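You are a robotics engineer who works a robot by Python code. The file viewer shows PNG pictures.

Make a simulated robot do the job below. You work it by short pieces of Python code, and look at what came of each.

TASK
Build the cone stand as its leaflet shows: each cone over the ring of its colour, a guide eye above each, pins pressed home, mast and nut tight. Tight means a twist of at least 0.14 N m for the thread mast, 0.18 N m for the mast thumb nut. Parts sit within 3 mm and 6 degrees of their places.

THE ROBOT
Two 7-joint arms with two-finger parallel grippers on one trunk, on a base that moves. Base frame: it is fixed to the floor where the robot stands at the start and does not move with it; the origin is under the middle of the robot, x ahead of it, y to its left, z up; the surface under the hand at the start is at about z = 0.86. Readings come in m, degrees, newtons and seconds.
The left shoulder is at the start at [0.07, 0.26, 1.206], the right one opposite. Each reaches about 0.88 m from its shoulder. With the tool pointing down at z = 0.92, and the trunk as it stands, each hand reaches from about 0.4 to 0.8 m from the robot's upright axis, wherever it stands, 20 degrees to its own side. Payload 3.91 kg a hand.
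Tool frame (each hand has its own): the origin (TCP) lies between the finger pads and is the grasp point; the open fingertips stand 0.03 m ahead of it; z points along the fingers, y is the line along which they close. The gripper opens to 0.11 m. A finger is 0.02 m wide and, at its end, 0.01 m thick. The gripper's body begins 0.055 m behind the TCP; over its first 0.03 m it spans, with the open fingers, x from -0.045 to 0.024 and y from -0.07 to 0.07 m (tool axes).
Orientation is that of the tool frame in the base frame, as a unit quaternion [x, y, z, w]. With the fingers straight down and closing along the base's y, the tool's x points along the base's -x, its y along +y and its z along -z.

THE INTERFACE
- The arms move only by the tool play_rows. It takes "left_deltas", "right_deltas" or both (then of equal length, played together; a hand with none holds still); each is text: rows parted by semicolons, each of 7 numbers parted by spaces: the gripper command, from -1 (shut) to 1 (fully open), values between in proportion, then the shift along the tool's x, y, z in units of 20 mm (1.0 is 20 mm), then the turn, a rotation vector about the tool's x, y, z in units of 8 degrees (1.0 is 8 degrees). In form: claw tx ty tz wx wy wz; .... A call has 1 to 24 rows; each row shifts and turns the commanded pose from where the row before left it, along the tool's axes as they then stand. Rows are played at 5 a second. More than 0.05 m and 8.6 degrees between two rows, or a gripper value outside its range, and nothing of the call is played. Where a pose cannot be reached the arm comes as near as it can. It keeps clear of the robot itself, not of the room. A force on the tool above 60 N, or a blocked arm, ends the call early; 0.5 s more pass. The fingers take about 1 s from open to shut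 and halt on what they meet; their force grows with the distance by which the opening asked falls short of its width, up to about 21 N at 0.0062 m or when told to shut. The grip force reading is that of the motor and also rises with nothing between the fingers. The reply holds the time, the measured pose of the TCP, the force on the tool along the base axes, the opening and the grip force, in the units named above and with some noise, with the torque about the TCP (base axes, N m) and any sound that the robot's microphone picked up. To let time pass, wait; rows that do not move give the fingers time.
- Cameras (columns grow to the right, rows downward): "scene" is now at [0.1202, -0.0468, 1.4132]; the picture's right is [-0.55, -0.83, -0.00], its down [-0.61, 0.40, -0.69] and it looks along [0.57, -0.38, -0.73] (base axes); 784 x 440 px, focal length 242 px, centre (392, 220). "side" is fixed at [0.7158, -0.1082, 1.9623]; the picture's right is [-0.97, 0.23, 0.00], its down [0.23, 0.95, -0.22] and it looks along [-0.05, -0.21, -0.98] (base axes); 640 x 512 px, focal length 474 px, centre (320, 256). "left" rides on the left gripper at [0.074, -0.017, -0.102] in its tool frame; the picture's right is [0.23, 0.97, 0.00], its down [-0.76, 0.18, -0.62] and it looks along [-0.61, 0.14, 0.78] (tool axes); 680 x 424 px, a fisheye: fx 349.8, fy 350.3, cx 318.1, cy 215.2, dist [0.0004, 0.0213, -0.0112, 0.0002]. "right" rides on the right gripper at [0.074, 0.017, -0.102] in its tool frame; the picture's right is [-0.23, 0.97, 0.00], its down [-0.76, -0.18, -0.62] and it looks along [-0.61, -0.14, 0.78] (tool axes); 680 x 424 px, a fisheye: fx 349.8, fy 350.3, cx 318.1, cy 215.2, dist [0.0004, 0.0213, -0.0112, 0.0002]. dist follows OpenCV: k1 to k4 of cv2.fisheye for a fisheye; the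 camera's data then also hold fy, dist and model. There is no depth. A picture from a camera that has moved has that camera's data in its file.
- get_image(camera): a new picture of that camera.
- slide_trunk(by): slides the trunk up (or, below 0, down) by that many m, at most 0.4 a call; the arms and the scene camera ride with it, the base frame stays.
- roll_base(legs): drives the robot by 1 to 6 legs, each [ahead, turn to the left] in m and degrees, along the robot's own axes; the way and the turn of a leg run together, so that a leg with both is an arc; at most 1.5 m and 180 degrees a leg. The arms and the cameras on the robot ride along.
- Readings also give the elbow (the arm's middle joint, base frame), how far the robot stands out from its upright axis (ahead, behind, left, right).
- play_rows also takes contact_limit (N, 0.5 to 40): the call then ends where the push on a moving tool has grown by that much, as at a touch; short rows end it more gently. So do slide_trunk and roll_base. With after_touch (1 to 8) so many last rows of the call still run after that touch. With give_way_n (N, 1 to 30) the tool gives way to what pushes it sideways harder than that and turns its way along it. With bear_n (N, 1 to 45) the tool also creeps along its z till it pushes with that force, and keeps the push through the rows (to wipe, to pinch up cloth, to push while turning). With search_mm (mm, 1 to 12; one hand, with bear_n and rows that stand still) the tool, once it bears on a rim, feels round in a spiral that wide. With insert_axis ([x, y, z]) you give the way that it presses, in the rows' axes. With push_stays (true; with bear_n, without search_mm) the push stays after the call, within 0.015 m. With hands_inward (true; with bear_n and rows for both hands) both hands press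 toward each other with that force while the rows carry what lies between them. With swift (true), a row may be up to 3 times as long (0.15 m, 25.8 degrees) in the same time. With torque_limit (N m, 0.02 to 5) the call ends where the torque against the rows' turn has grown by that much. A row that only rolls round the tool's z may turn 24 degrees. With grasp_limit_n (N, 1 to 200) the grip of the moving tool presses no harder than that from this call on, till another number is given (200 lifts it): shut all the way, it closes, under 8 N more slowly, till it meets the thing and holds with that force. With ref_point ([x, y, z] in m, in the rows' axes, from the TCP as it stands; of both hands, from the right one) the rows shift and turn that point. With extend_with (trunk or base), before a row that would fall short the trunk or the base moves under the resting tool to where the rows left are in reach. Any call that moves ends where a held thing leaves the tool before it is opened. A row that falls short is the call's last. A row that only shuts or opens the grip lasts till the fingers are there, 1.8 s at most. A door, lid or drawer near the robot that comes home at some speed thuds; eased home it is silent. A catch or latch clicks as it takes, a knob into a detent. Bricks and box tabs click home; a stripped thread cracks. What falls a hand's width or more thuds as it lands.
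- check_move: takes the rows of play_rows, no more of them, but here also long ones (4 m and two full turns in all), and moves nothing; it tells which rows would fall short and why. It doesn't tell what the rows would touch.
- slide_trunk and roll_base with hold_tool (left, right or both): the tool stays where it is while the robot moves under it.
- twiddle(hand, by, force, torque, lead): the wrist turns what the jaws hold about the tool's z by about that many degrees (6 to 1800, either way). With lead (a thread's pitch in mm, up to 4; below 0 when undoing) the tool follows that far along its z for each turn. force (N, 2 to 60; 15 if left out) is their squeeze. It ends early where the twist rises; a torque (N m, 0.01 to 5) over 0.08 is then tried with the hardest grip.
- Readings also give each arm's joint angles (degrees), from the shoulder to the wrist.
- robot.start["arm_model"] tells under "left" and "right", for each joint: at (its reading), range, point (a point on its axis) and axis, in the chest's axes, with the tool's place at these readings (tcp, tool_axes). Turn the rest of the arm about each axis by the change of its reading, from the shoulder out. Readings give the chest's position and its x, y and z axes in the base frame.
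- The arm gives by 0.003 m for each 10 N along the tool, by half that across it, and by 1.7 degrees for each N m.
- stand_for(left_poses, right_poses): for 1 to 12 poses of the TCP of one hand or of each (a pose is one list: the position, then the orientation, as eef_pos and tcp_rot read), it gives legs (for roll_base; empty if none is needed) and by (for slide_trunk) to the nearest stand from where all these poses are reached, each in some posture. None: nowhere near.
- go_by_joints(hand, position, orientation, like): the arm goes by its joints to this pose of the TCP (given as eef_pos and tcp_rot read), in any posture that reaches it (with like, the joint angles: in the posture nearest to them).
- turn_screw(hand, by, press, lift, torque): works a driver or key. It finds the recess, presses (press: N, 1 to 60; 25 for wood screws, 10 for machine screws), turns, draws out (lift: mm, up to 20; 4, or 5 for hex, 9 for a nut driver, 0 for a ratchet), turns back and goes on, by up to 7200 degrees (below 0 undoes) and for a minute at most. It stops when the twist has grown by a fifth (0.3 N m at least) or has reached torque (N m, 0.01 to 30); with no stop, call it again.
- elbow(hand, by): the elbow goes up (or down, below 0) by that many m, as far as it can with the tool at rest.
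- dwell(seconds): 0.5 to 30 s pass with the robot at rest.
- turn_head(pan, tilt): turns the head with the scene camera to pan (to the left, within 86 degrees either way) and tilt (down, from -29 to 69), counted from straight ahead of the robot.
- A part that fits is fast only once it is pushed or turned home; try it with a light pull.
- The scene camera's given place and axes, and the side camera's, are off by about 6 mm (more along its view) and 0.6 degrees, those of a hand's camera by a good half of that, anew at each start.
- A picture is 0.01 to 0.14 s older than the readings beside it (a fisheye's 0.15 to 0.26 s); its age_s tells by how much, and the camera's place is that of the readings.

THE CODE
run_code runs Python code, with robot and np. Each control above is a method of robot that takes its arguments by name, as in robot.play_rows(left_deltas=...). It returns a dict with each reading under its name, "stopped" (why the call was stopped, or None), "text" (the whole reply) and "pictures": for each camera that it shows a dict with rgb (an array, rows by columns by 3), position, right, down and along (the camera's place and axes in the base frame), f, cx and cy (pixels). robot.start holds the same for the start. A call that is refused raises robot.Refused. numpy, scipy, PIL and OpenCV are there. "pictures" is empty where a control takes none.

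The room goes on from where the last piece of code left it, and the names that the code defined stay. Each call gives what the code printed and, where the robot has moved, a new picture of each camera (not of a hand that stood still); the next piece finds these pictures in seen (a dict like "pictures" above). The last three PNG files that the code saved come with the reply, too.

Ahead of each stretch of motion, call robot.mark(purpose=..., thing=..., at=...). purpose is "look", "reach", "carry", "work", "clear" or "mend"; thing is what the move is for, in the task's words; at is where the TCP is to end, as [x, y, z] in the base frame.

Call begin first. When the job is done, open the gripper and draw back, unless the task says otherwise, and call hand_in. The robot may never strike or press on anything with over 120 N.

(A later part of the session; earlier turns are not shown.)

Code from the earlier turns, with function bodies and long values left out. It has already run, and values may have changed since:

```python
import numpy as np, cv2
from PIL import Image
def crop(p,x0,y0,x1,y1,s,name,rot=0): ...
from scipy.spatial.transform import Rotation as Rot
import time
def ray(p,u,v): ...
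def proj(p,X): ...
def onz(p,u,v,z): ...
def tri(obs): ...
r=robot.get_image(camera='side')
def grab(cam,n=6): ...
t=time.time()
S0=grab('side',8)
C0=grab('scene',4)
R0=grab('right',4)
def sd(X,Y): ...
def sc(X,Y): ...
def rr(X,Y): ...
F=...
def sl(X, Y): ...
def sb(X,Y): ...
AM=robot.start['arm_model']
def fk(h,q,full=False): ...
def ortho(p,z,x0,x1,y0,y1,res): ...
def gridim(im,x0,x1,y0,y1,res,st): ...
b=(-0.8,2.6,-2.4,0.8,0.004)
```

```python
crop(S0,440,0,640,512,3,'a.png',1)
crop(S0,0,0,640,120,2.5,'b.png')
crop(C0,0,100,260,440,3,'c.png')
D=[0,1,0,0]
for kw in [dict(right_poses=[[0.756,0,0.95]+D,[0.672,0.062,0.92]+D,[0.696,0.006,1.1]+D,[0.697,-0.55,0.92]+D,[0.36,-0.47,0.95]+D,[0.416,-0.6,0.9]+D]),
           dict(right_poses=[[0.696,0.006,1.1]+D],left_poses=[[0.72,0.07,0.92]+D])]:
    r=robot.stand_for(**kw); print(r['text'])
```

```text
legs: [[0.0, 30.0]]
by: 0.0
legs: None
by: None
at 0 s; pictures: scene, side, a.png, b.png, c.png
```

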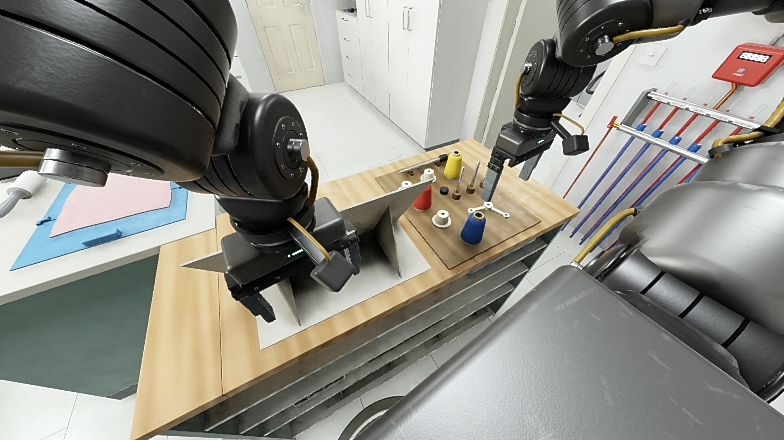

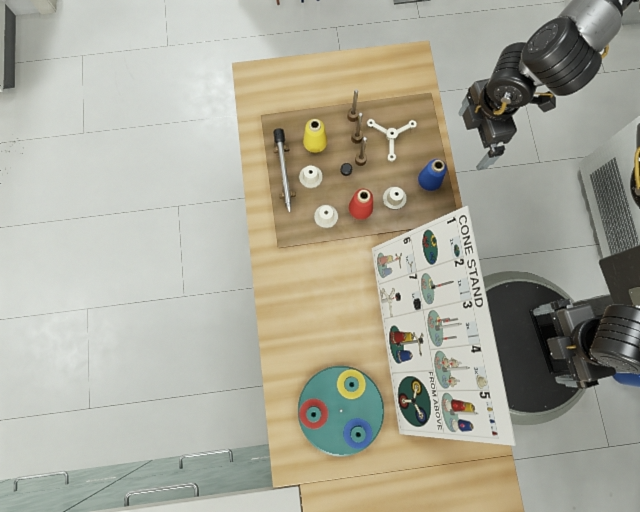

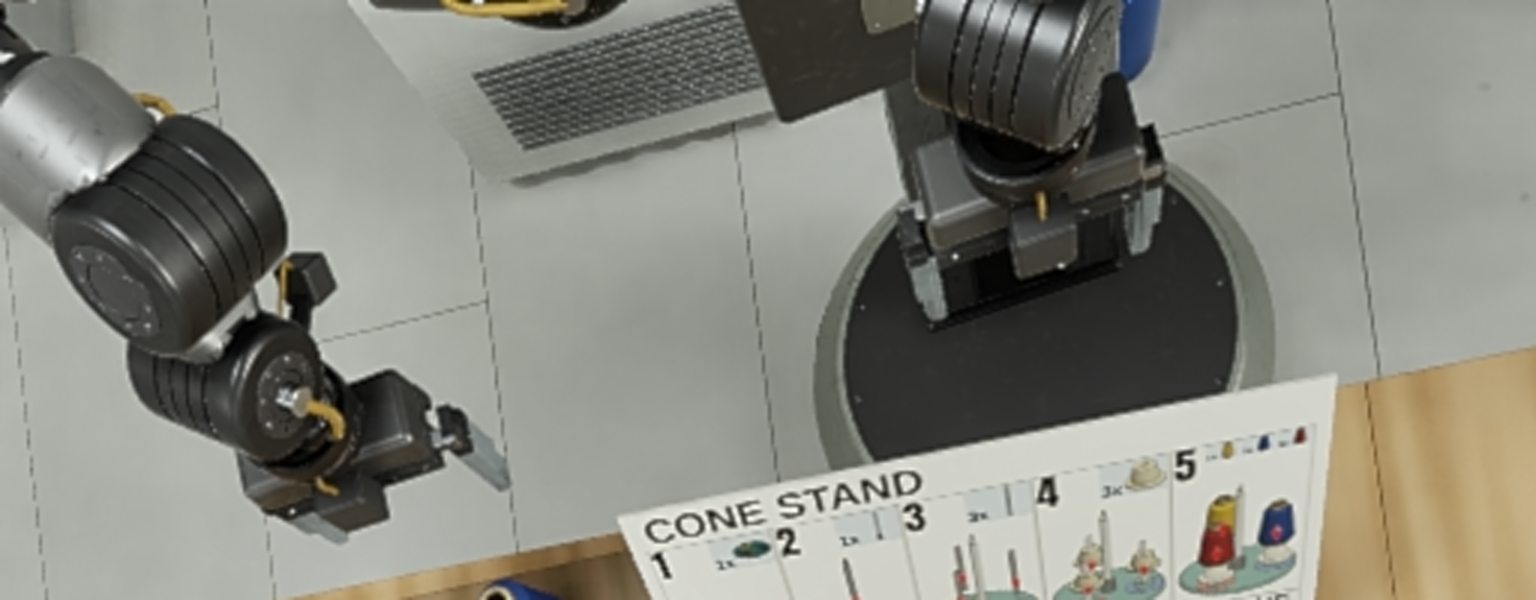

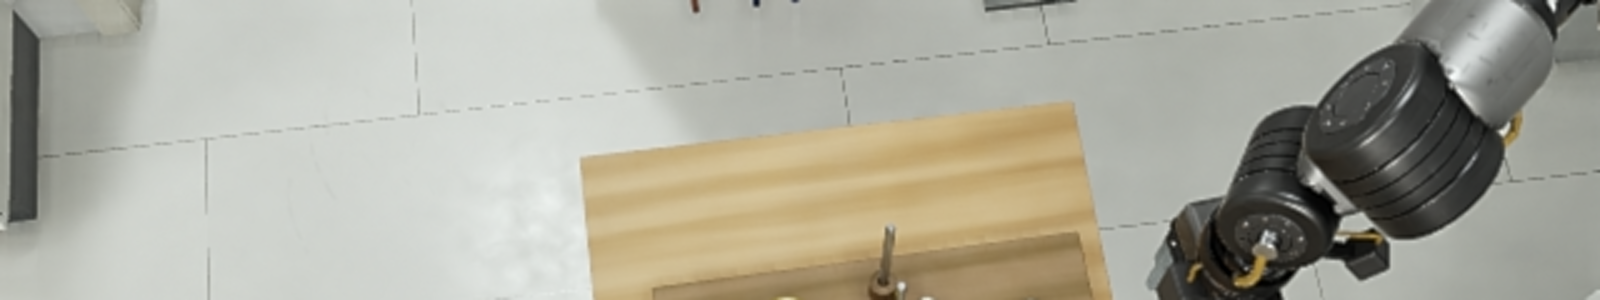

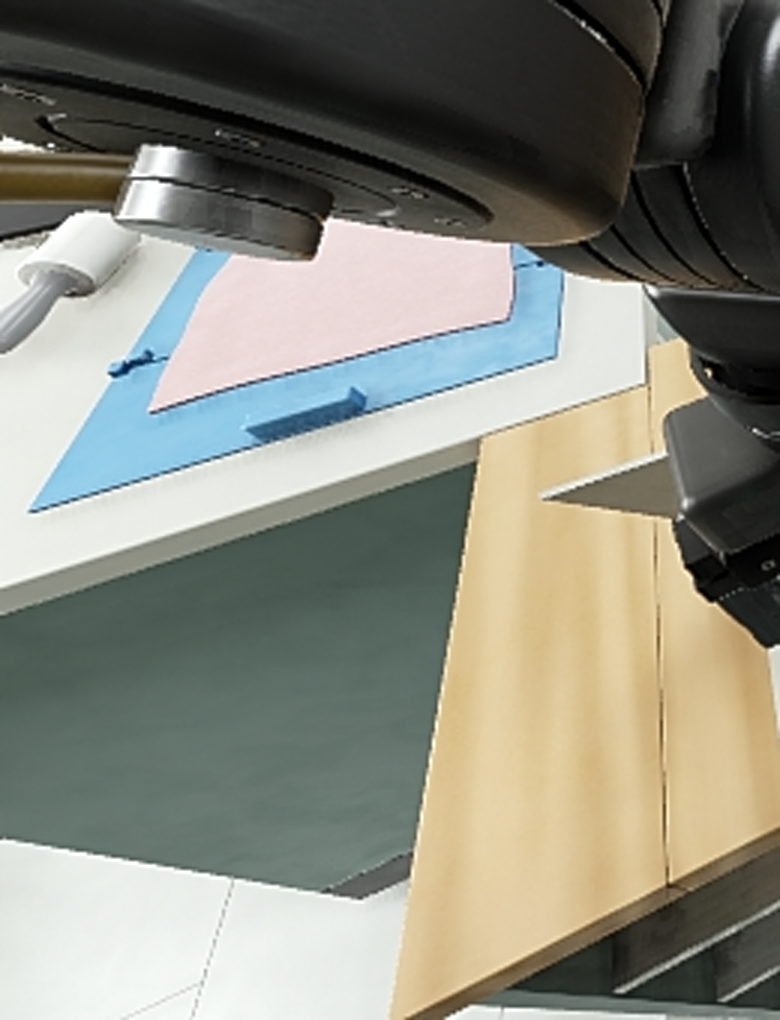

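```python
def Rz(a): return Rot.from_euler('z',a,degrees=True).as_matrix()
def Ry(a): return Rot.from_euler('y',a,degrees=True).as_matrix()
def Rx(a): return Rot.from_euler('x',a,degrees=True).as_matrix()
RD=np.diag([-1.,1,-1])
def TR(az,tilt=0):
    """tool pointing down, camera side (tool +x) toward world azimuth az; tilt>0: camera on top (wrist leans away from az)"""
    return Rz(az-180)@RD@Ry(tilt)
print(TR(0,30))
LIM=np.array(AM['right']['range'])
def ik(p,R,sw):
    """chest-frame analytic IK of right arm. sw: swivel, 0=elbow up, +=to the right/outward. returns list of (q,elbow,wrist)"""
    S=np.array([0.0699,-0.26,0]); W=p-0.19*R[:,2]; d=W-S; L=np.linalg.norm(d)
    a=np.hypot(0.031,0.3783); b=np.hypot(0.031,0.3095)
    c=(L*L-a*a-b*b)/(2*a*b)
    if abs(c)>1: return []
    q4=np.degrees(np.arccos(c)+np.arctan2(0.031,0.3783)+np.arctan2(0.031,0.3095))
    e0=np.array([0.031,0,-0.3783]); w0=e0+Ry(-q4)@np.array([-0.031,0,-0.3095])
    n=d/L; up=np.array([0,0,1.])-n*n[2]; up/=np.linalg.norm(up); rt=np.cross(n,up)
    m=up*np.cos(np.radians(sw))+rt*np.sin(np.radians(sw))
    n0=w0/L; m0=e0-n0*(e0@n0); m0/=np.linalg.norm(m0)
    Rs=np.stack([n,m,np.cross(n,m)],1)@np.stack([n0,m0,np.cross(n0,m0)],1).T
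    A=-Rot.from_matrix(Rs).as_euler('YXZ',degrees=True)
    Rw=(Rs@Ry(-q4)).T@R@RD.T
    return A,q4,Rw,S+Rs@e0,W
tcp,Rt,P,A=fk('right',AM['right']['at'],True); print(P,A)
def rowsto(p0,R0,poses,g):
    out=[]
    for i,(p,R) in enumerate(poses):
        t=R0.T@(np.array(p)-p0)/0.02; w=Rot.from_matrix(R0.T@R).as_rotvec(degrees=True)/8
        gi=g[i] if hasattr(g,'__len__') else g
        out.append('%.4f %.4f %.4f %.4f %.4f %.4f %.4f'%(gi,*t,*w)); p0=np.array(p);R0=R
    return '; '.join(out)
p0=np.array(robot.start['right_eef_pos']);Rr0=Rot.from_quat(robot.start['right_tcp_rot']).as_matrix()
def virt(p,R,hd,dz): return Rz(-hd)@np.array(p)-[0,0,dz],Rz(-hd)@R
poses=[virt(p,R,40,0.15) for p,R in [([0.6,-0.5,1.15],TR(180)),([0.66,-0.04,1.2],TR(230)),([0.66,-0.04,0.99],TR(230)),([0.756,0,0.99],TR(355))]]
r=robot.check_move(right_deltas=rowsto(p0,Rr0,poses,1)); print(r.keys()); print(r['text'])
```

```text
[[ 0.866  0.     0.5  ]
 [ 0.    -1.     0.   ]
 [ 0.5    0.    -0.866]]
[[ 0.0699 -0.1875  0.0001]
 [ 0.0699 -0.2599  0.0001]
 [ 0.0714 -0.3541  0.0634]
 [ 0.1057 -0.571   0.2147]
 [ 0.2922 -0.44    0.1613]
 [ 0.3218 -0.4634  0.0936]
 [ 0.3218 -0.4634  0.0386]] [[ 0.     -1.      0.0002]
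 [-0.9997  0.      0.0244]
 [ 0.0136 -0.8301  0.5574]
 [-0.1505  0.5494  0.8219]
 [ 0.6857 -0.5408  0.4871]
 [ 0.6193  0.7851 -0.0001]
 [ 0.0001 -0.0002 -1.    ]]
dict_keys(['stopped', 'text', 'right hand would fall short', 'pictures'])
right hand would fall short: row 4 (row 4: joint 1, 2 at its end (1 is at the shoulder); short by 0.063 m and 75.0 degrees; another posture of the arm reaches the last pose; with extend_with the robot looks for a place from which the rows are in reach)
at 0 s; pictures: scene, side
```

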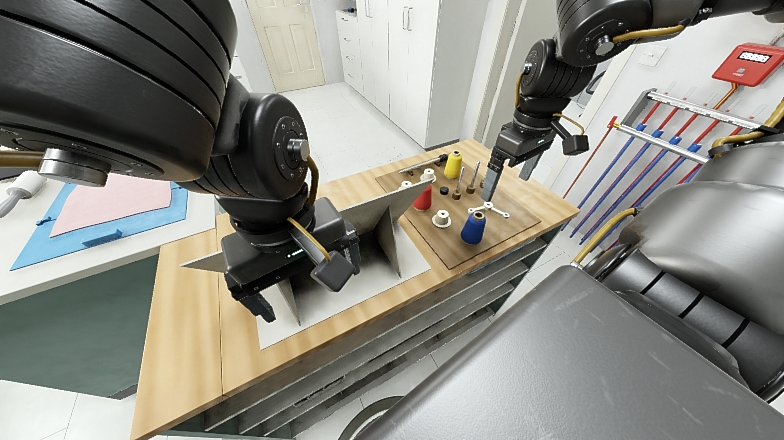

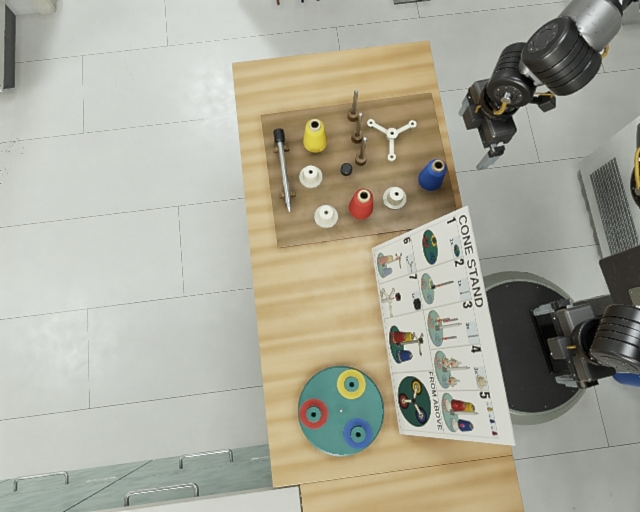

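```python
def _rx(a): c,s=np.cos(a),np.sin(a); return np.array([[1,0,0],[0,c,-s],[0,s,c]])
def _ry(a): c,s=np.cos(a),np.sin(a); return np.array([[c,0,s],[0,1,0],[-s,0,c]])
def _rz(a): c,s=np.cos(a),np.sin(a); return np.array([[c,-s,0],[s,c,0],[0,0,1]])
SH=np.array([0.0699,-0.26,0])
def fkr(q):
    q=np.radians(q)
    R1=_ry(-q[0]);R2=R1@_rx(-q[1]);R3=R2@_rz(-q[2]);E=SH+R3@[0.031,0,-0.3783]
    R4=R3@_ry(-q[3]);W5=E+R4@[-0.031,0,-0.232];R5=R4@_rx(-q[4]);W6=W5+R5@[0,0,-0.0775]
    R6=R5@_ry(-q[5]);R7=R6@_rz(-q[6]);T=W6+R7@[0,0,-0.19]
    A=np.array([[0,-1,0],-R1[:,0],-R2[:,2],-R3[:,1],-R4[:,0],-R5[:,1],-R6[:,2]]);P=np.array([SH,SH,SH,E,W5,W6,W6])
    return T,R7@RD,P,A
print(fkr(AM['right']['at'])[:2])
def ikall(p,R,step=6):
    """all postures (chest frame), parameterised by q7"""
    W6=p-0.19*R[:,2]; out=[]
    q6s=np.radians(np.arange(-115,115.1,2.))
    for q7 in np.arange(-171,172,step):
        R6=R@RD@_rz(np.radians(q7)); s=R6.T@(SH-W6)
        c,sn=np.cos(q6s),np.sin(q6s)
        sx=c*s[0]-sn*s[2]; sz=sn*s[0]+c*s[2]-0.0775; sy=s[1]   # shoulder from W5 in frame 5
        rho=np.hypot(sy,sz)
        f=np.hypot(sx-0.031,rho-0.232)-np.hypot(0.031,0.3783)
        for i in np.nonzero(f[:-1]*f[1:]<0)[0]:
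            q6=q6s[i]+(q6s[i+1]-q6s[i])*f[i]/(f[i]-f[i+1]); c1,s1=np.cos(q6),np.sin(q6)
            x=c1*s[0]-s1*s[2]; z=s1*s[0]+c1*s[2]-0.0775
            q5=np.arctan2(sy,z); q4=np.arctan2(x-0.031,np.hypot(sy,z)-0.232)+np.arctan2(0.031,0.3783)
            R3=R6@_ry(q6)@_rx(q5)@_ry(q4)
            b=np.arcsin(np.clip(-R3[1,2],-1,1));a=np.arctan2(R3[0,2],R3[2,2]);g=np.arctan2(R3[1,0],R3[1,1])
            for A in ([-a,-b,-g],[-a+np.pi,np.pi+b,-g+np.pi]):
                A=(np.degrees(A)+180)%360-180
                q=np.array([*A,np.degrees(q4),np.degrees(q5),np.degrees(q6),q7])
                if np.all(q>=LIM[:,0]) and np.all(q<=LIM[:,1]): out.append(q)
    return out
LF=np.array([[0.3865,-0.3165,1.135],[0.4341,0.0974,1.135],[0.5343,-0.3334,0.86]])
def dleaf(X):
    a=LF[1]-LF[0];b=LF[2]-LF[0];d=np.atleast_2d(X)-LF[0]
    s=np.clip(d@a/(a@a),0,1);t=np.clip(d@b/(b@b),0,1)
    return np.linalg.norm(d-np.outer(s,a)-np.outer(t,b),axis=1)
def armw(q,Rc,pc):
    T,R,P,A=fkr(q); return np.array([P[0],P[3],P[4],P[5],T])@Rc.T+pc
def clear(q,Rc,pc):
    K=armw(q,Rc,pc); X=np.vstack([np.linspace(K[i],K[i+1],12) for i in range(4)]); return dleaf(X).min()
def marg(q): return np.minimum(q-LIM[:,0],LIM[:,1]-q).min()
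def sols(p,R,hd,zc,xy=(0,0)):
    Rc=Rz(hd);pc=np.array([*xy,zc]); Q=ikall(Rc.T@(np.array(p)-pc),Rc.T@R)
    return [(q,clear(q,Rc,pc),marg(q),armw(q,Rc,pc)[1]) for q in Q]
q=sols([0.6,-0.5,1.0],TR(180),0,1.2)[0][0]; print(q,fkr(q)[:2])
TG={'mastpick':([0.702,-0.49,0.895],TR(-96,58)),'yel':([0.604,-0.622,0.96],TR(180)),'pin3':([0.495,-0.677,0.99],TR(180)),'holdB':([0.635,-0.538,0.91],TR(180)),'holdA':([0.453,-0.444,0.91],TR(180)),'blue':([0.36,-0.47,0.96],TR(180)),'guide':([0.416,-0.6,0.9],TR(180)),'top':([0.696,0.006,1.06],TR(180)),'Y':([0.66,-0.042,0.99],TR(233)),'R':([0.756,0,0.99],TR(200)),'Rout':([0.756,0,0.99],TR(355)),'B':([0.672,0.062,0.99],TR(113))}
for hd,zc in [(35,1.36),(45,1.36),(45,1.40),(55,1.38)]:
    print(hd,zc)
    for k,(p,R) in TG.items():
        s=sols(p,R,hd,zc)
        if not s: print('  ',k,None); continue
        b=max(s,key=lambda a:min(a[2]/20,(a[1]-0.06)/0.06))
        print('  ',k,len(s),'clear %.2f..%.2f'%(min(a[1] for a in s),max(a[1] for a in s)),np.round(b[0]).astype(int),'%.2f'%b[1],np.round(b[3],2))
```

```text
(array([ 0.3218, -0.4635, -0.0967]), array([[-1.    ,  0.0001,  0.0001],
       [ 0.0001,  1.    ,  0.0001],
       [-0.0001,  0.0001, -1.    ]]))
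[168.7148  67.4481  51.0396  66.4884  62.0501  35.2214 117.    ] (array([-0.0475, -0.8299, -0.2   ]), array([[-1., -0.,  0.],
       [-0.,  1., -0.],
       [-0., -0., -1.]]))
35 1.36
   mastpick 32 clear 0.00..0.30 [106  52  89  48  26  34  93] 0.25 [ 0.55 -0.32  1.42]
   yel 21 clear 0.01..0.24 [-20  96 -73  57   3  39 129] 0.24 [ 0.43 -0.48  1.37]
   pin3 26 clear 0.02..0.30 [  1 103 -87  67  -5  35 123] 0.26 [ 0.42 -0.48  1.41]
   holdB 21 clear 0.00..0.30 [ -14   36  119   61  -21 -100  -57] 0.14 [ 0.28 -0.42  1.08]
   holdA 11 clear 0.03..0.23 [111  85 117 108  43 -12 117] 0.23 [ 0.43 -0.48  1.35]
   blue 5 clear 0.06..0.20 [ -17  103 -108  121   35  -13  111] 0.20 [ 0.43 -0.48  1.42]
   guide 21 clear 0.00..0.30 [  8  98 -87  86 -11  12 123] 0.21 [ 0.42 -0.48  1.38]
   top 6 clear 0.18..0.28 [ 108  -13 -128   86  -49   20 -135] 0.22 [0.43 0.12 1.45]
   Y 7 clear 0.09..0.20 [ 97  43 117  93  58   4 117] 0.16 [ 0.58 -0.25  1.38]
   R 21 clear 0.00..0.27 [110  75 116  61  51  24 141] 0.23 [ 0.48 -0.44  1.37]
   Rout 19 clear 0.00..0.27 [110  77 114  61  52  24 -15] 0.23 [ 0.47 -0.45  1.37]
   B 6 clear 0.20..0.24 [  99   47  121   79   54   13 -117] 0.21 [ 0.57 -0.28  1.38]
45 1.36
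   mastpick 34 clear 0.00..0.28 [104  62  88  53  25  27  93] 0.24 [ 0.58 -0.28  1.4 ]
   yel 20 clear 0.04..0.22 [-28  41 132  51 -13 -99 -63] 0.11 [ 0.32 -0.43  1.13]
   pin3 24 clear 0.03..0.24 [-19 100 -57  58 -18  40 129] 0.24 [ 0.52 -0.38  1.39]
   holdB 20 clear 0.00..0.27 [ -2  93 -88  61   0  32 135] 0.22 [ 0.5  -0.4   1.35]
   holdA 9 clear 0.04..0.21 [102 108 117 105  54 -13 105] 0.21 [ 0.38 -0.48  1.32]
   blue 5 clear 0.06..0.17 [  60  124 -128  117  -26   -8  117] 0.11 [ 0.34 -0.49  1.44]
   guide 22 clear 0.00..0.28 [ 13  94 -77  79 -27  14 129] 0.14 [ 0.51 -0.4   1.36]
   top 6 clear 0.16..0.24 [ 107   10 -128   96  -54   13 -141] 0.19 [0.52 0.09 1.45]
   Y 6 clear 0.12..0.16 [ 96  45 115 101  61  -1 117] 0.13 [ 0.61 -0.16  1.37]
   R 12 clear 0.20..0.25 [114  76 105  74  54  16 141] 0.23 [ 0.54 -0.36  1.38]
   Rout 11 clear 0.20..0.26 [114  68 114  75  46  19  -9] 0.22 [ 0.57 -0.31  1.4 ]
   B 8 clear 0.17..0.24 [  97   49  116   90   59    4 -117] 0.17 [ 0.61 -0.19  1.37]
45 1.4
   mastpick 29 clear 0.00..0.32 [ 87  65 108  42  20  34  99] 0.26 [ 0.58 -0.29  1.38]
   yel 18 clear 0.07..0.23 [ 42  32  31  39  29 -89 -27] 0.12 [ 0.55 -0.12  1.18]
   pin3 21 clear 0.05..0.26 [-48  95 -29  53 -17  39 129] 0.26 [ 0.52 -0.38  1.39]
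   holdB 20 clear 0.01..0.29 [  1  86 -91  53   0  33 135] 0.23 [ 0.5  -0.4   1.34]
   holdA 18 clear 0.00..0.25 [112 121 107  99  55 -16  99] 0.24 [ 0.31 -0.49  1.31]
   blue 6 clear 0.05..0.26 [100 115 117 110  57 -16  93] 0.26 [ 0.34 -0.5   1.35]
   guide 25 clear 0.00..0.30 [  35   88 -102   73  -24   15  129] 0.14 [ 0.51 -0.39  1.36]
   top 6 clear 0.19..0.25 [  96    1 -116   91  -64    6 -135] 0.24 [0.49 0.15 1.43]
   Y 7 clear 0.12..0.18 [ 95  49 125  98  51  -2 117] 0.13 [ 0.61 -0.18  1.4 ]
   R 26 clear 0.00..0.27 [100  79 123  70  49  15 141] 0.25 [ 0.53 -0.37  1.39]
   Rout 27 clear 0.00..0.27 [ 99  81 123  69  51  15 -15] 0.26 [ 0.53 -0.37  1.39]
   B 8 clear 0.17..0.26 [  93   52  125   87   53    4 -117] 0.17 [ 0.61 -0.2   1.4 ]
55 1.38
   mastpick 28 clear 0.00..0.29 [108  78  85  48  23  26  93] 0.25 [ 0.59 -0.27  1.4 ]
   yel 15 clear 0.08..0.21 [ 10  85 -92  33 -13  51 135] 0.21 [ 0.57 -0.3   1.32]
   pin3 14 clear 0.07..0.21 [ 56  31  22  27  45 -87 -27] 0.15 [0.58 0.02 1.22]
   holdB 22 clear 0.02..0.22 [  48   85 -128   49  -12   37  141] 0.22 [ 0.58 -0.28  1.33]
   holdA 13 clear 0.00..0.24 [-20  81 -13  96 -57 -12 147] 0.11 [ 0.56 -0.3   1.31]
   blue 6 clear 0.07..0.26 [ 106  121 -128  105  -68  -14  129] 0.10 [ 0.44 -0.42  1.32]
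   guide 23 clear 0.00..0.28 [  56   84 -113   64  -35   19  135] 0.22 [ 0.59 -0.27  1.33]
   top 9 clear 0.16..0.22 [ 104   31 -128  101  -58    6 -147] 0.19 [0.59 0.08 1.44]
   Y 9 clear 0.10..0.16 [102  52 120 106  50  -3 117] 0.13 [ 0.63 -0.1   1.41]
   R 19 clear 0.17..0.26 [120  80 100  81  51  11 141] 0.18 [ 0.58 -0.28  1.39]
   Rout 18 clear 0.18..0.25 [119  72 111  82  42  14  -9] 0.18 [ 0.6  -0.24  1.41]
   B 7 clear 0.13..0.22 [  95   53  119   97   58   -1 -117] 0.16 [ 0.63 -0.11  1.38]
at 0 s; pictures: none, as the robot has not moved
```

```python
QN=np.array([100,80,115,75,40,15,0.])
def iknum(p,R,q0,fix1=None,it=60):
    q=np.array(q0,float)
    if fix1 is not None: q[0]=fix1
    for _ in range(it):
        T,Rt,P,A=fkr(q); e=np.r_[p-T,0.3*cv2.Rodrigues(R@Rt.T)[0].ravel()]
        if np.linalg.norm(e)<2e-5: break
        J=np.vstack([np.cross(A,T-P).T,0.3*A.T])
        if fix1 is not None: J[:,0]=0
        dq=np.degrees(J.T@np.linalg.solve(J@J.T+1e-4*np.eye(6),e)); dq*=min(1,15/abs(dq).max())
        q=np.clip(q+dq,LIM[:,0],LIM[:,1])
    return q,np.linalg.norm(e)
TG={'mastpick':([0.702,-0.49,0.895],TR(-96,58)),'yel':([0.604,-0.622,0.96],TR(-90)),'pin3':([0.495,-0.677,0.99],TR(0)),'holdB':([0.635,-0.538,0.91],TR(0)),'holdA':([0.453,-0.444,0.91],TR(0)),'holdAt':([0.453,-0.444,0.91],TR(105,30)),'blue':([0.36,-0.47,0.96],TR(60)),'guide':([0.416,-0.6,0.9],TR(0)),'top':([0.696,0.006,1.06],TR(0)),'topT90':([0.696,0.006,1.06],TR(90,-32)),'topT0':([0.696,0.006,1.06],TR(0,-32)),'topT-90':([0.696,0.006,1.06],TR(-90,-32)),'topT-140':([0.696,0.006,1.06],TR(-140,-32)),'Y':([0.66,-0.042,0.99],TR(233)),'Yt':([0.66,-0.042,0.93],TR(53,30)),'Rt':([0.756,0,0.93],TR(200,30)),'Rt2':([0.756,0,0.93],TR(140,30)),'Rout':([0.756,0,0.99],TR(355)),'B':([0.672,0.062,0.99],TR(113)),'Bt':([0.672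,0.062,0.93],TR(-67,30))}
for hd,zc in [(35,1.38),(42,1.38)]:
    print(hd,zc);Rc=Rz(hd);pc=np.array([0,0,zc])
    for k,(p,R) in TG.items():
        o=[]
        for f1 in [90,110]:
            best=min([iknum(Rc.T@(np.array(p)-pc),Rc.T@R,np.r_[QN[:6],q7],f1) for q7 in (-100,0,100)],key=lambda a:a[1])
            o.append('%s e%.3f c%.2f'%(np.round(best[0]).astype(int),best[1],clear(best[0],Rc,pc)))
        print('  ',k,*o)
def draw(p,polys,x0,y0,x1,y1,s,name=None,gain=1.,gamma=1.):
    c=cv2.resize(np.ascontiguousarray(p['rgb'][y0:y1,x0:x1]).astype(np.float32),None,fx=s,fy=s,interpolation=cv2.INTER_CUBIC)
    c=(np.clip(c*gain/255,0,1)**gamma*255).astype(np.uint8)
    cols=[(255,0,255),(0,255,0),(255,128,0),(0,255,255)]
    for i,P in enumerate(polys):
        uv=(np.atleast_2d(proj(p,P))-[x0,y0])*s
        if len(uv)==1: cv2.drawMarker(c,tuple(np.round(uv[0]).astype(int).tolist()),cols[i%4],cv2.MARKER_CROSS,14,1)
        else: cv2.polylines(c,[np.round((uv-0.5)*16).astype(np.int32)],False,cols[i%4],1,cv2.LINE_AA,4)
    if name: Image.fromarray(c).save(name)
    return c
def circ(c,r,R=np.eye(3),n=49):
    a=np.linspace(0,2*np.pi,n); return np.array(c)+r*(np.outer(np.cos(a),R[:,0])+np.outer(np.sin(a),R[:,1]))
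def rect(p,R,z,x0,x1,y): return p+np.array([[x0,-y,z],[x1,-y,z],[x1,y,z],[x0,y,z],[x0,-y,z]])@R.T
pl=np.array(robot.start['left_eef_pos'])
draw(C0,[rect(p0,RD,-0.055,-0.045,0.024,0.07),circ(p0+[0,0,0.125],0.04),circ(p0+[0,0,0.15],0.045),rect(p0,RD,0.03,-0.01,0.01,0.055)],465,20,605,210,6,'a.png',gamma=0.6)
draw(C0,[rect(pl,RD,-0.055,-0.045,0.024,0.07),circ(pl+[0,0,0.125],0.04),circ(pl+[0,0,0.15],0.045),rect(pl,RD,0.03,-0.01,0.01,0.055)],190,80,390,340,4,'b.png',gamma=0.6)
draw(S0,[rect(p0,RD,-0.055,-0.045,0.024,0.07),circ(p0+[0,0,0.125],0.04),circ(p0+[0,0,0.15],0.045),rect(p0,RD,0.03,-0.01,0.01,0.055)],440,20,600,190,6,'c.png',gamma=0.6)
```

```text
35 1.38
   mastpick [  90   63  147   53  -84 -107   -3] e0.954 c0.23 [110  78 147  75 -84 -40  38] e0.618 c0.25
   yel [ 90  77 147  49  35  36  70] e0.050 c0.23 [110  81 147  54  10  39  50] e0.050 c0.24
   pin3 [ 90  81 129  55  56  22 -17] e0.000 c0.24 [110  82 118  58  48  26 -24] e0.000 c0.25
   holdB [ 90  68 147  60  24  28 -21] e0.118 c0.23 [110  76 147  65  -7  30 -45] e0.194 c0.25
   holdA [ 90  56 141 106  40 -12 -32] e0.000 c0.12 [110  68 143 107  19  -9 -40] e0.000 c0.12
   holdAt [  90   77  147   83   47   30 -137] e0.062 c0.17 [ 110   83  146   85   31   34 -146] e0.000 c0.12
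   blue [  90   64  128  118   55  -17 -111] e0.000 c0.16 [ 110   69  122  118   41  -15 -114] e0.000 c0.16
   guide [ 90  82 147  81  34   7 -42] e0.000 c0.23 [110  84 133  82  27   9 -46] e0.000 c0.24
   top [ 90 -13 102  78  78   2  60] e0.000 c0.20 [110  -1 146  87  35  23  38] e0.000 c0.20
   topT90 [ 90 -18 111  65  61  40 -18] e0.000 c0.20 [110  -7 147  80 -18  48 -67] e0.207 c0.30
   topT0 [ 90  43 147  27  84 115 130] e0.577 c0.23 [110  20 147  66  19  73  32] e0.262 c0.28
   topT-90 [ 90   1 109  79  84 -18 131] e0.074 c0.23 [110  18 147  89  53   8 114] e0.041 c0.21
   topT-140 [ 90 -16 108 104  74 -36 172] e0.028 c0.20 [110   0 144 107  42 -25 164] e0.000 c0.20
   Y [ 90 -11 118  90  62   0 172] e0.005 c0.14 [110   9 147  97  16  13 151] e0.142 c0.20
   Yt [ 90   7 143  97  54 -31 -35] e0.000 c0.11 [110  34 147 111  18 -22 -57] e0.297 c0.15
   Rt [ 90  15 147  41  -5  80 163] e0.255 c0.23 [ 110   17  147   70  -41   54 -172] e0.582 c0.29
   Rt2 [  90   31  147   39   34   69 -104] e0.357 c0.23 [ 110   34  147   70   -7   58 -132] e0.482 c0.26
   Rout [ 90   2 128  56  57  20  65] e0.000 c0.22 [110  15 147  77   1  32  25] e0.277 c0.29
   B [ 90 -16 120  75  61   7 -49] e0.000 c0.14 [110   1 147  88  12  21 -79] e0.213 c0.25
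   Bt [ 90 -16 147  69  -4  35 114] e0.093 c0.17 [110 -12 147  92 -40  28 103] e0.461 c0.27
42 1.38
   mastpick [ 90  62 147  49 -84 -64  17] e0.806 c0.23 [110  86 147  69 -84 -47  30] e0.616 c0.23
   yel [ 90  88 147  47  31  39  65] e0.082 c0.23 [110  89 142  48  24  40  58] e0.000 c0.23
   pin3 [ 90  94 135  49  53  27 -21] e0.000 c0.23 [110  94 111  47  57  25 -17] e0.000 c0.23
   holdB [ 90  79 147  59  23  29 -25] e0.125 c0.23 [110  85 147  61   1  31 -43] e0.122 c0.23
   holdA [ 90  69 141 104  40 -11 -36] e0.000 c0.12 [110  75 134 105  27  -9 -41] e0.000 c0.12
   holdAt [  90   88  147   81   45   33 -140] e0.069 c0.17 [ 110   90  137   81   42   34 -142] e0.000 c0.12
   blue [  90   76  128  115   55  -15 -114] e0.000 c0.16 [ 110   78  114  115   48  -13 -115] e0.000 c0.16
   guide [ 90  94 147  77  32  11 -45] e0.016 c0.23 [110  93 125  77  35  10 -43] e0.000 c0.23
   top [ 90  -7 102  87  78   1  52] e0.000 c0.20 [110   4 139  93  39  17  36] e0.000 c0.20
   topT90 [ 90 -14 110  77  58  34 -26] e0.000 c0.20 [110   0 147  86 -12  43 -64] e0.145 c0.29
   topT0 [ 90  30 147  33  84  66  91] e0.124 c0.23 [110  27 147  69  26  68  33] e0.188 c0.26
   topT-90 [ 90   9 108  86  84 -17 122] e0.099 c0.23 [110  23 142  94  60   5 111] e0.000 c0.20
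   topT-140 [ 90  -6 108 109  79 -37 168] e0.000 c0.20 [110   8 139 112  47 -28 157] e0.000 c0.20
   Y [ 90  -3 118  96  63  -3 167] e0.000 c0.14 [110  16 147 101  18   8 148] e0.090 c0.18
   Yt [ 90  18 144 101  57 -33 -43] e0.000 c0.11 [110  45 147 112  21 -23 -63] e0.253 c0.13
   Rt [ 90  23 147  43  -6  78 165] e0.246 c0.23 [ 110   26  147   72  -39   52 -172] e0.546 c0.28
   Rt2 [  90   39  147   45   41   61 -103] e0.303 c0.23 [ 110   43  147   71   -5   56 -135] e0.432 c0.24
   Rout [ 90   7 123  66  60  13  61] e0.000 c0.22 [110  22 147  81   5  27  24] e0.215 c0.28
   B [ 90 -11 118  84  62   3 -55] e0.000 c0.14 [110   8 147  93  14  16 -81] e0.167 c0.23
   Bt [ 90 -12 147  77   4  28 118] e0.034 c0.14 [110  -3 147  97 -40  22 104] e0.439 c0.27
at 0 s; pictures: a.png, b.png, c.png
```

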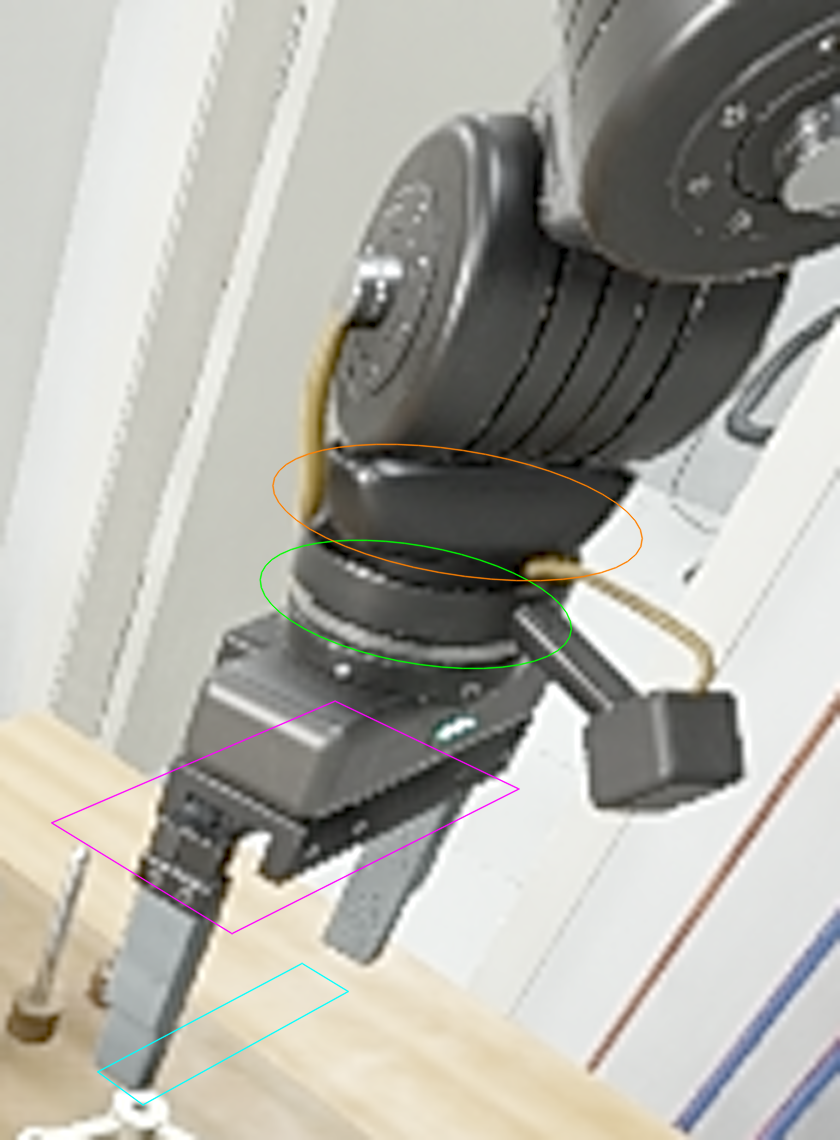

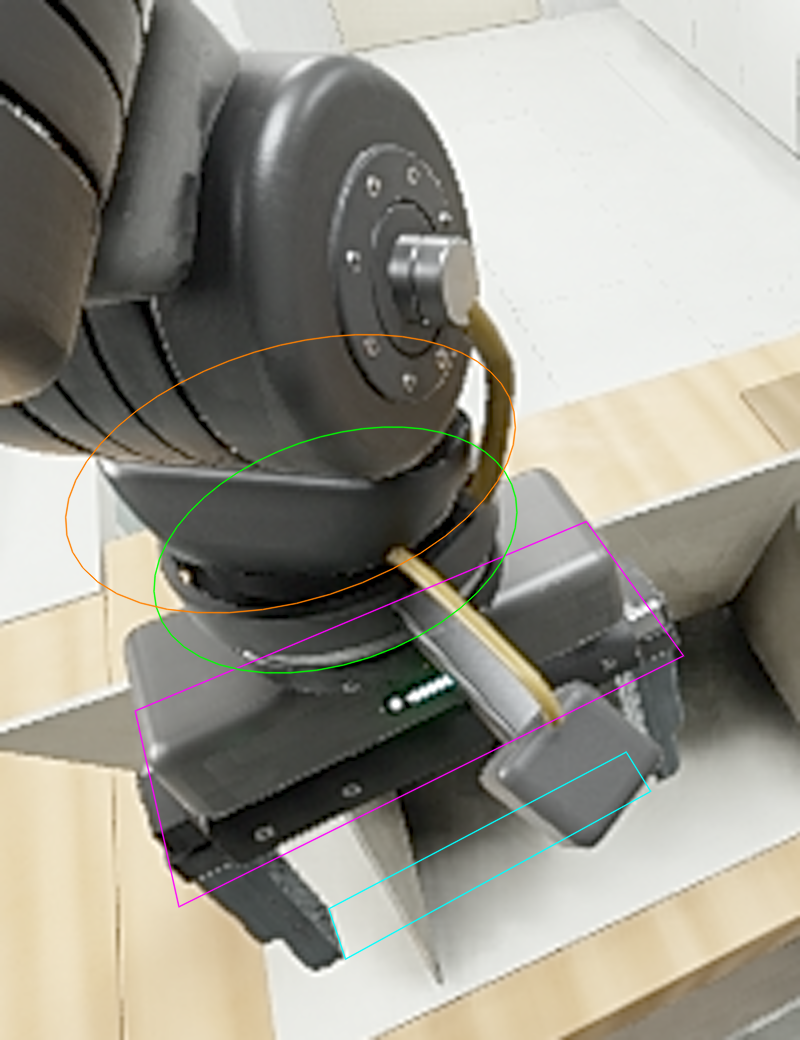

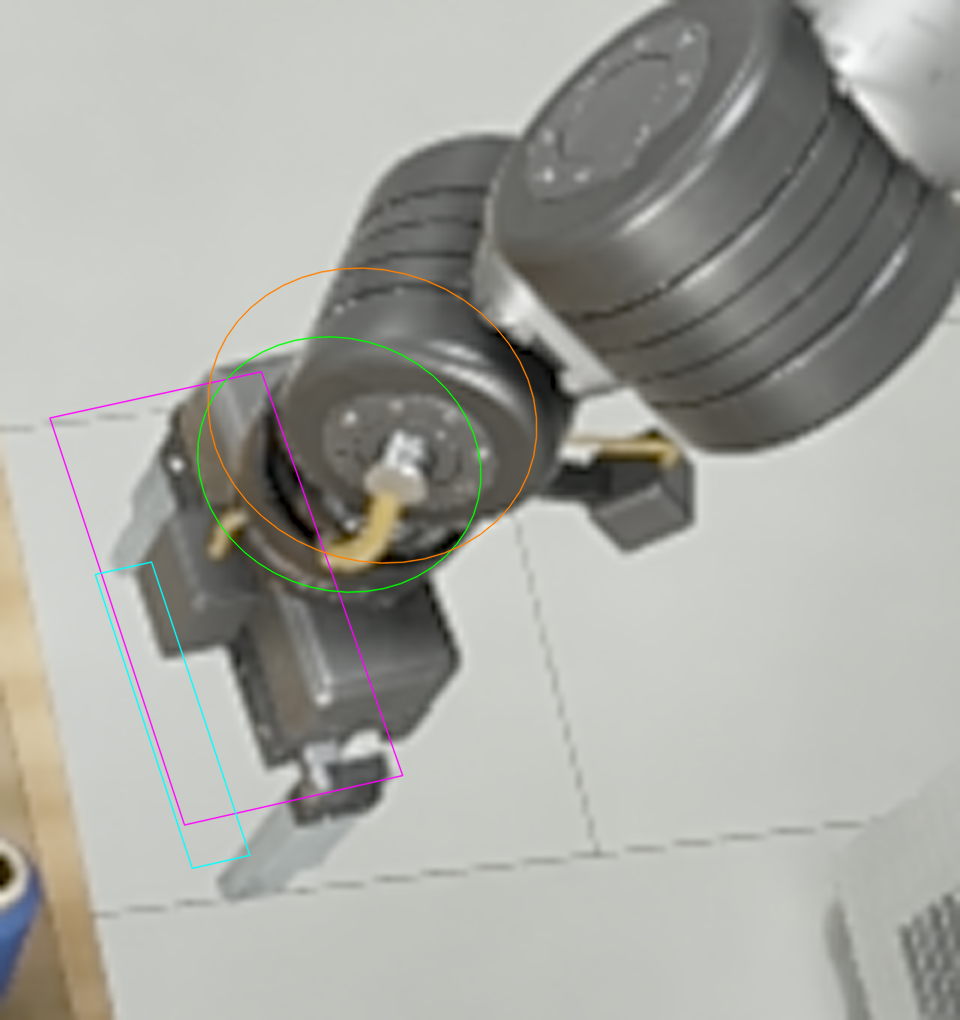

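```python
TG.update({'Ym':([0.66,-0.042,0.94],TR(23)),'Bm':([0.672,0.062,0.94],TR(-97)),'Rm':([0.756,0,0.94],TR(145)),'Rout':([0.756,0,0.94],TR(355))})
def fam(p,R,hd,zc,xy=(0,0)):
    Rc=Rz(hd);pc=np.array([*xy,zc]); Q=[q for q in ikall(Rc.T@(np.array(p)-pc),Rc.T@R,step=1.5) if q[0]>50 and q[2]>20 and q[5]>-60]
    if not Q: return None
    q=max(Q,key=marg); return '%s m%2d c%.2f'%(str(np.round(q).astype(int).tolist()).ljust(36),marg(q),clear(q,Rc,pc))
for k,(p,R) in TG.items():
    print(k.ljust(9),*[str(fam(p,R,hd,zc)).ljust(47)+'|' for hd,zc in [(32,1.37),(40,1.38),(48,1.38)]])
```

```text
mastpick  [93, 46, 105, 43, 20, 39, 99]        m41 c0.24 | [94, 57, 101, 46, 22, 34, 98]        m44 c0.25 | [95, 67, 99, 49, 22, 29, 96]         m46 c0.25 |
yel       [139, 84, 128, 56, 5, 39, 39]        m19 c0.25 | [149, 87, 122, 52, -1, 41, 40]       m21 c0.24 | None                                           |
pin3      [151, 76, 126, 68, -7, 34, -54]      m19 c0.27 | [155, 81, 126, 61, -13, 37, -52]     m14 c0.26 | [159, 85, 125, 52, -18, 41, -51]     m11 c0.25 |
holdB     [98, 134, 133, 54, 46, 21, -76]      m13 c0.31 | [97, 140, 139, 53, 40, 24, -76]      m 7 c0.30 | [96, 146, 146, 50, 35, 29, -76]      m 0 c0.28 |
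holdA     [123, 78, 122, 108, 26, -10, -56]    m25 c0.20 | [115, 102, 107, 104, 50, -14, -72]   m33 c0.23 | [102, 119, 119, 101, 52, -13, -80]   m27 c0.23 |
holdAt    [108, 138, 80, 78, 75, 16, 162]      m 8 c0.31 | [98, 139, 110, 79, 57, 28, 165]      m 7 c0.30 | [92, 142, 131, 77, 42, 37, 168]      m 4 c0.29 |
blue      [95, 78, 123, 120, 56, -17, -130]    m24 c0.24 | [94, 98, 123, 116, 56, -16, -140]    m23 c0.24 | [97, 119, 116, 111, 61, -14, -148]   m23 c0.24 |
guide     [96, 129, 129, 82, 47, 2, -92]       m17 c0.31 | [160, 87, 131, 80, -21, 13, -52]     m10 c0.15 | None                                           |
top       [111, 45, 115, 81, 52, 20, -8]       m31 c0.25 | [110, 44, 113, 90, 52, 14, -6]       m31 c0.22 | [113, 44, 112, 97, 50, 11, -4]       m34 c0.21 |
topT90    [124, 20, 100, 67, 41, 49, -84]      m42 c0.31 | [118, 20, 98, 78, 41, 41, -81]       m42 c0.30 | [114, 20, 99, 87, 39, 35, -78]       m43 c0.29 |
topT0     [132, 68, 106, 44, 41, 81, -16]      m34 c0.28 | [128, 65, 108, 58, 39, 70, -14]      m39 c0.28 | [130, 64, 105, 69, 37, 64, -12]      m40 c0.23 |
topT-90   None                                           | None                                           | None                                           |
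topT-140  [67, 35, 147, 100, 84, -40, 108]     m 0 c0.00 | [77, 39, 144, 107, 80, -38, 111]     m 3 c0.06 | [91, 44, 139, 114, 73, -35, 114]     m 7 c0.11 |
Y         [95, 45, 119, 88, 58, 5, 116]        m26 c0.19 | [95, 45, 120, 96, 56, 1, 117]        m26 c0.14 | [97, 48, 120, 102, 55, -2, 117]      m27 c0.13 |
Yt        None                                           | None                                           | None                                           |
Rt        None                                           | None                                           | None                                           |
Rt2       None                                           | [158, 116, 96, 17, 34, 75, -166]     m 5 c0.13 | [155, 107, 96, 41, 32, 61, -165]     m 7 c0.15 |
Rout      [139, 97, 84, 44, 53, 25, -22]       m30 c0.24 | [141, 97, 76, 57, 55, 14, -22]       m28 c0.22 | [136, 98, 77, 66, 57, 8, -22]        m26 c0.21 |
B         [95, 54, 120, 73, 58, 12, -122]      m26 c0.24 | [94, 51, 121, 83, 57, 7, -118]       m26 c0.19 | [95, 51, 119, 91, 57, 2, -117]       m27 c0.16 |
Bt        [112, 27, 105, 59, 43, 32, 84]       m41 c0.29 | [106, 25, 106, 70, 41, 24, 88]       m41 c0.28 | [101, 24, 106, 80, 40, 17, 92]       m41 c0.27 |
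Ym        [82, 56, 127, 82, 60, 0, -40]        m20 c0.21 | [81, 57, 129, 89, 58, -4, -39]       m17 c0.16 | [85, 58, 130, 96, 54, -6, -38]       m16 c0.09 |
Bm        [83, 62, 132, 67, 55, 10, 86]        m15 c0.21 | [84, 59, 131, 77, 54, 5, 88]         m15 c0.18 | [85, 59, 130, 86, 54, 0, 90]         m16 c0.13 |
Rm        [107, 141, 95, 29, 71, 7, 165]       m 5 c0.31 | [114, 139, 74, 45, 77, -13, 165]     m 6 c0.28 | [95, 76, 136, 70, 41, 16, -160]      m10 c0.20 |
at 0 s; pictures: none, as the robot has not moved
```

```python
def ikall(p,R,step=6):
    W6=p-0.19*R[:,2]; out=[]
    q6s=np.radians(np.arange(-115,115.1,2.)); c,sn=np.cos(q6s),np.sin(q6s)
    for q7 in np.arange(-171,172,step):
        R6=R@RD@_rz(np.radians(q7)); s=R6.T@(SH-W6)
        sx=c*s[0]-sn*s[2]; sz=sn*s[0]+c*s[2]-0.0775; sy=s[1]
        f=np.hypot(sx-0.031,np.hypot(sy,sz)-0.232)-np.hypot(0.031,0.3783)
        for i in np.nonzero(f[:-1]*f[1:]<0)[0]:
            q6=q6s[i]+(q6s[i+1]-q6s[i])*f[i]/(f[i]-f[i+1]); c1,s1=np.cos(q6),np.sin(q6)
            x=c1*s[0]-s1*s[2]; z=s1*s[0]+c1*s[2]-0.0775
            q5=np.arctan2(-sy,z); q4=np.arctan2(x-0.031,np.hypot(sy,z)-0.232)+np.arctan2(0.031,0.3783)
            R3=R6@_ry(q6)@_rx(q5)@_ry(q4)
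            b=np.arcsin(np.clip(-R3[1,2],-1,1));a=np.arctan2(R3[0,2],R3[2,2]);g=np.arctan2(R3[1,0],R3[1,1])
            for A in ([-a,-b,-g],[-a+np.pi,np.pi+b,-g+np.pi]):
                A=(np.degrees(A)+180)%360-180
                q=np.array([*A,np.degrees(q4),np.degrees(q5),np.degrees(q6),q7])
                if np.all(q>=LIM[:,0]) and np.all(q<=LIM[:,1]): out.append(q)
    return out
q=sols([0.6,-0.5,1.0],TR(180),0,1.2)[0][0]; print(q,fkr(q)[0])
def fam(p,R,hd,zc,xy=(0,0)):
    Rc=Rz(hd);pc=np.array([*xy,zc]); Q=[q for q in ikall(Rc.T@(np.array(p)-pc),Rc.T@R,step=1.5) if q[2]<30 and q[5]>-60]
    if not Q: return None
    q=max(Q,key=marg); cs=[clear(a,Rc,pc) for a in Q if marg(a)>marg(q)/3]
    return '%s m%2d c%.2f/%.2f'%(str(np.round(q).astype(int).tolist()).ljust(36),marg(q),clear(q,Rc,pc),min(cs))
for k,(p,R) in TG.items():
    print(k.ljust(9),*[str(fam(p,R,hd,zc)).ljust(52)+'|' for hd,zc in [(32,1.37),(40,1.38),(48,1.38)]])
```

```text
[ 115.0472    8.6821  132.0623   68.9997   53.8      38.6989 -171.    ] [ 0.6 -0.5 -0.2]
mastpick  [48, 44, -63, 11, -57, -59, -4]      m 9 c0.11/0.07 | [25, 37, 9, 20, 60, -58, -128]       m18 c0.05/0.05 | [11, 40, 25, 28, 61, -60, -130]      m23 c0.05/0.05 |
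yel       [58, 87, -110, 47, -46, 31, 4]       m36 c0.23/0.19 | [1, 92, -94, 51, 3, 41, 42]          m49 c0.24/0.18 | [-47, 76, -79, 23, 52, 41, 86]       m18 c0.18/0.17 |
pin3      [-16, 102, -85, 67, 13, 34, -50]     m45 c0.27/0.26 | [99, 116, -128, 45, -65, 18, -116]   m18 c0.24/0.23 | [104, 120, -136, 26, -67, 26, -128]  m10 c0.21/0.20 |
holdB     [55, 82, -106, 54, -44, 22, -75]     m40 c0.21/0.17 | [8, 88, -77, 57, -25, 29, -63]       m54 c0.22/0.17 | [-11, 88, -93, 54, 16, 32, -33]      m52 c0.22/0.16 |
holdA     [39, 99, -104, 108, -26, -10, -56]   m35 c0.12/0.12 | [-25, 100, -73, 106, 8, -7, -48]     m37 c0.12/0.12 | [-26, 96, -90, 103, 26, -6, -45]     m40 c0.12/0.12 |
holdAt    [-42, 97, -49, 88, 15, 35, -153]     m19 c0.12/0.12 | [-27, 92, -80, 83, 35, 35, -146]     m26 c0.12/0.12 | [-40, 84, -86, 73, 59, 31, -134]     m25 c0.12/0.12 |
blue      [60, 116, -123, 121, -30, -14, -126] m23 c0.16/0.16 | [-26, 102, -95, 117, 31, -12, -118]  m27 c0.16/0.16 | [-12, 94, -125, 112, 47, -11, -117]  m22 c0.16/0.16 |
guide     [-14, 97, -87, 86, 11, 11, -56]      m50 c0.26/0.25 | [-1, 90, -122, 78, 34, 9, -44]       m24 c0.23/0.23 | [-34, 79, -110, 68, 54, 4, -30]      m30 c0.19/0.17 |
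top       [102, 35, -125, 79, -63, 15, -14]    m20 c0.20/0.20 | [104, 48, -129, 88, -62, 10, -10]    m18 c0.20/0.20 | [107, 62, -128, 95, -66, 6, -10]     m17 c0.20/0.20 |
topT90    [95, 7, -145, 49, -84, 29, -114]     m 0 c0.20/0.20 | [99, 22, -142, 66, -81, 22, -104]    m 2 c0.20/0.20 | [102, 36, -142, 78, -81, 16, -98]    m 2 c0.20/0.20 |
topT0     None                                                | None                                                | [97, 45, -140, 56, -76, 55, -40]     m 7 c0.20/0.20 |
topT-90   [89, 56, -107, 88, -43, 14, 68]      m39 c0.20/0.17 | [84, 70, -101, 95, -44, 10, 66]      m39 c0.20/0.18 | [87, 83, -107, 100, -42, 10, 66]     m39 c0.20/0.19 |
topT-140  [92, 55, -111, 105, -45, -23, 124]   m35 c0.20/0.15 | [80, 69, -96, 110, -49, -28, 122]    m33 c0.20/0.16 | [33, 80, -45, 116, -55, -30, 118]    m28 c0.20/0.16 |
Y         [93, 43, -121, 88, -61, 3, 114]      m23 c0.14/0.14 | [93, 56, -123, 95, -59, -1, 116]     m23 c0.14/0.14 | [95, 69, -126, 101, -59, -4, 116]    m21 c0.14/0.14 |
Yt        [52, 61, -79, 98, -37, -23, -92]     m46 c0.11/0.02 | [20, 67, -43, 102, -39, -26, -98]    m42 c0.11/0.01 | [-16, 62, -1, 105, -45, -28, -104]   m38 c0.11/0.01 |
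Rt        None                                                | None                                                | None                                                |
Rt2       None                                                | [71, 31, -140, 19, -32, 74, -165]    m 7 c0.16/0.16 | [77, 49, -138, 42, -28, 61, -162]    m 9 c0.20/0.15 |
Rout      [82, 24, -123, 41, -59, 21, -28]     m24 c0.19/0.14 | [82, 40, -119, 56, -57, 13, -24]     m26 c0.20/0.18 | [82, 55, -119, 67, -55, 9, -21]      m28 c0.20/0.19 |
B         [92, 27, -123, 73, -60, 11, -123]    m24 c0.14/0.14 | [92, 40, -122, 82, -59, 5, -120]     m24 c0.14/0.14 | [92, 54, -121, 91, -60, 1, -118]     m23 c0.14/0.14 |
Bt        [81, 2, -138, 44, -74, 10, 57]       m 8 c0.11/0.11 | [83, 16, -135, 60, -72, 4, 66]       m11 c0.11/0.11 | [84, 29, -133, 72, -73, -1, 72]      m11 c0.11/0.11 |
Ym        [86, 41, -120, 82, -57, 1, -39]      m26 c0.12/0.12 | [85, 54, -121, 89, -55, -3, -38]     m26 c0.12/0.12 | [83, 67, -120, 96, -54, -6, -38]     m27 c0.12/0.12 |
Bm        [85, 25, -122, 66, -57, 9, 84]       m25 c0.12/0.12 | [85, 39, -121, 76, -56, 3, 87]       m26 c0.12/0.12 | [84, 52, -118, 85, -56, -1, 88]      m27 c0.12/0.12 |
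Rm        [75, 23, -93, 26, -73, 2, 160]       m10 c0.17/0.14 | [88, 38, -137, 60, -45, 20, -164]    m 8 c0.20/0.17 | [89, 52, -136, 70, -45, 14, -164]    m 8 c0.20/0.17 |
at 0 s; pictures: none, as the robot has not moved
```

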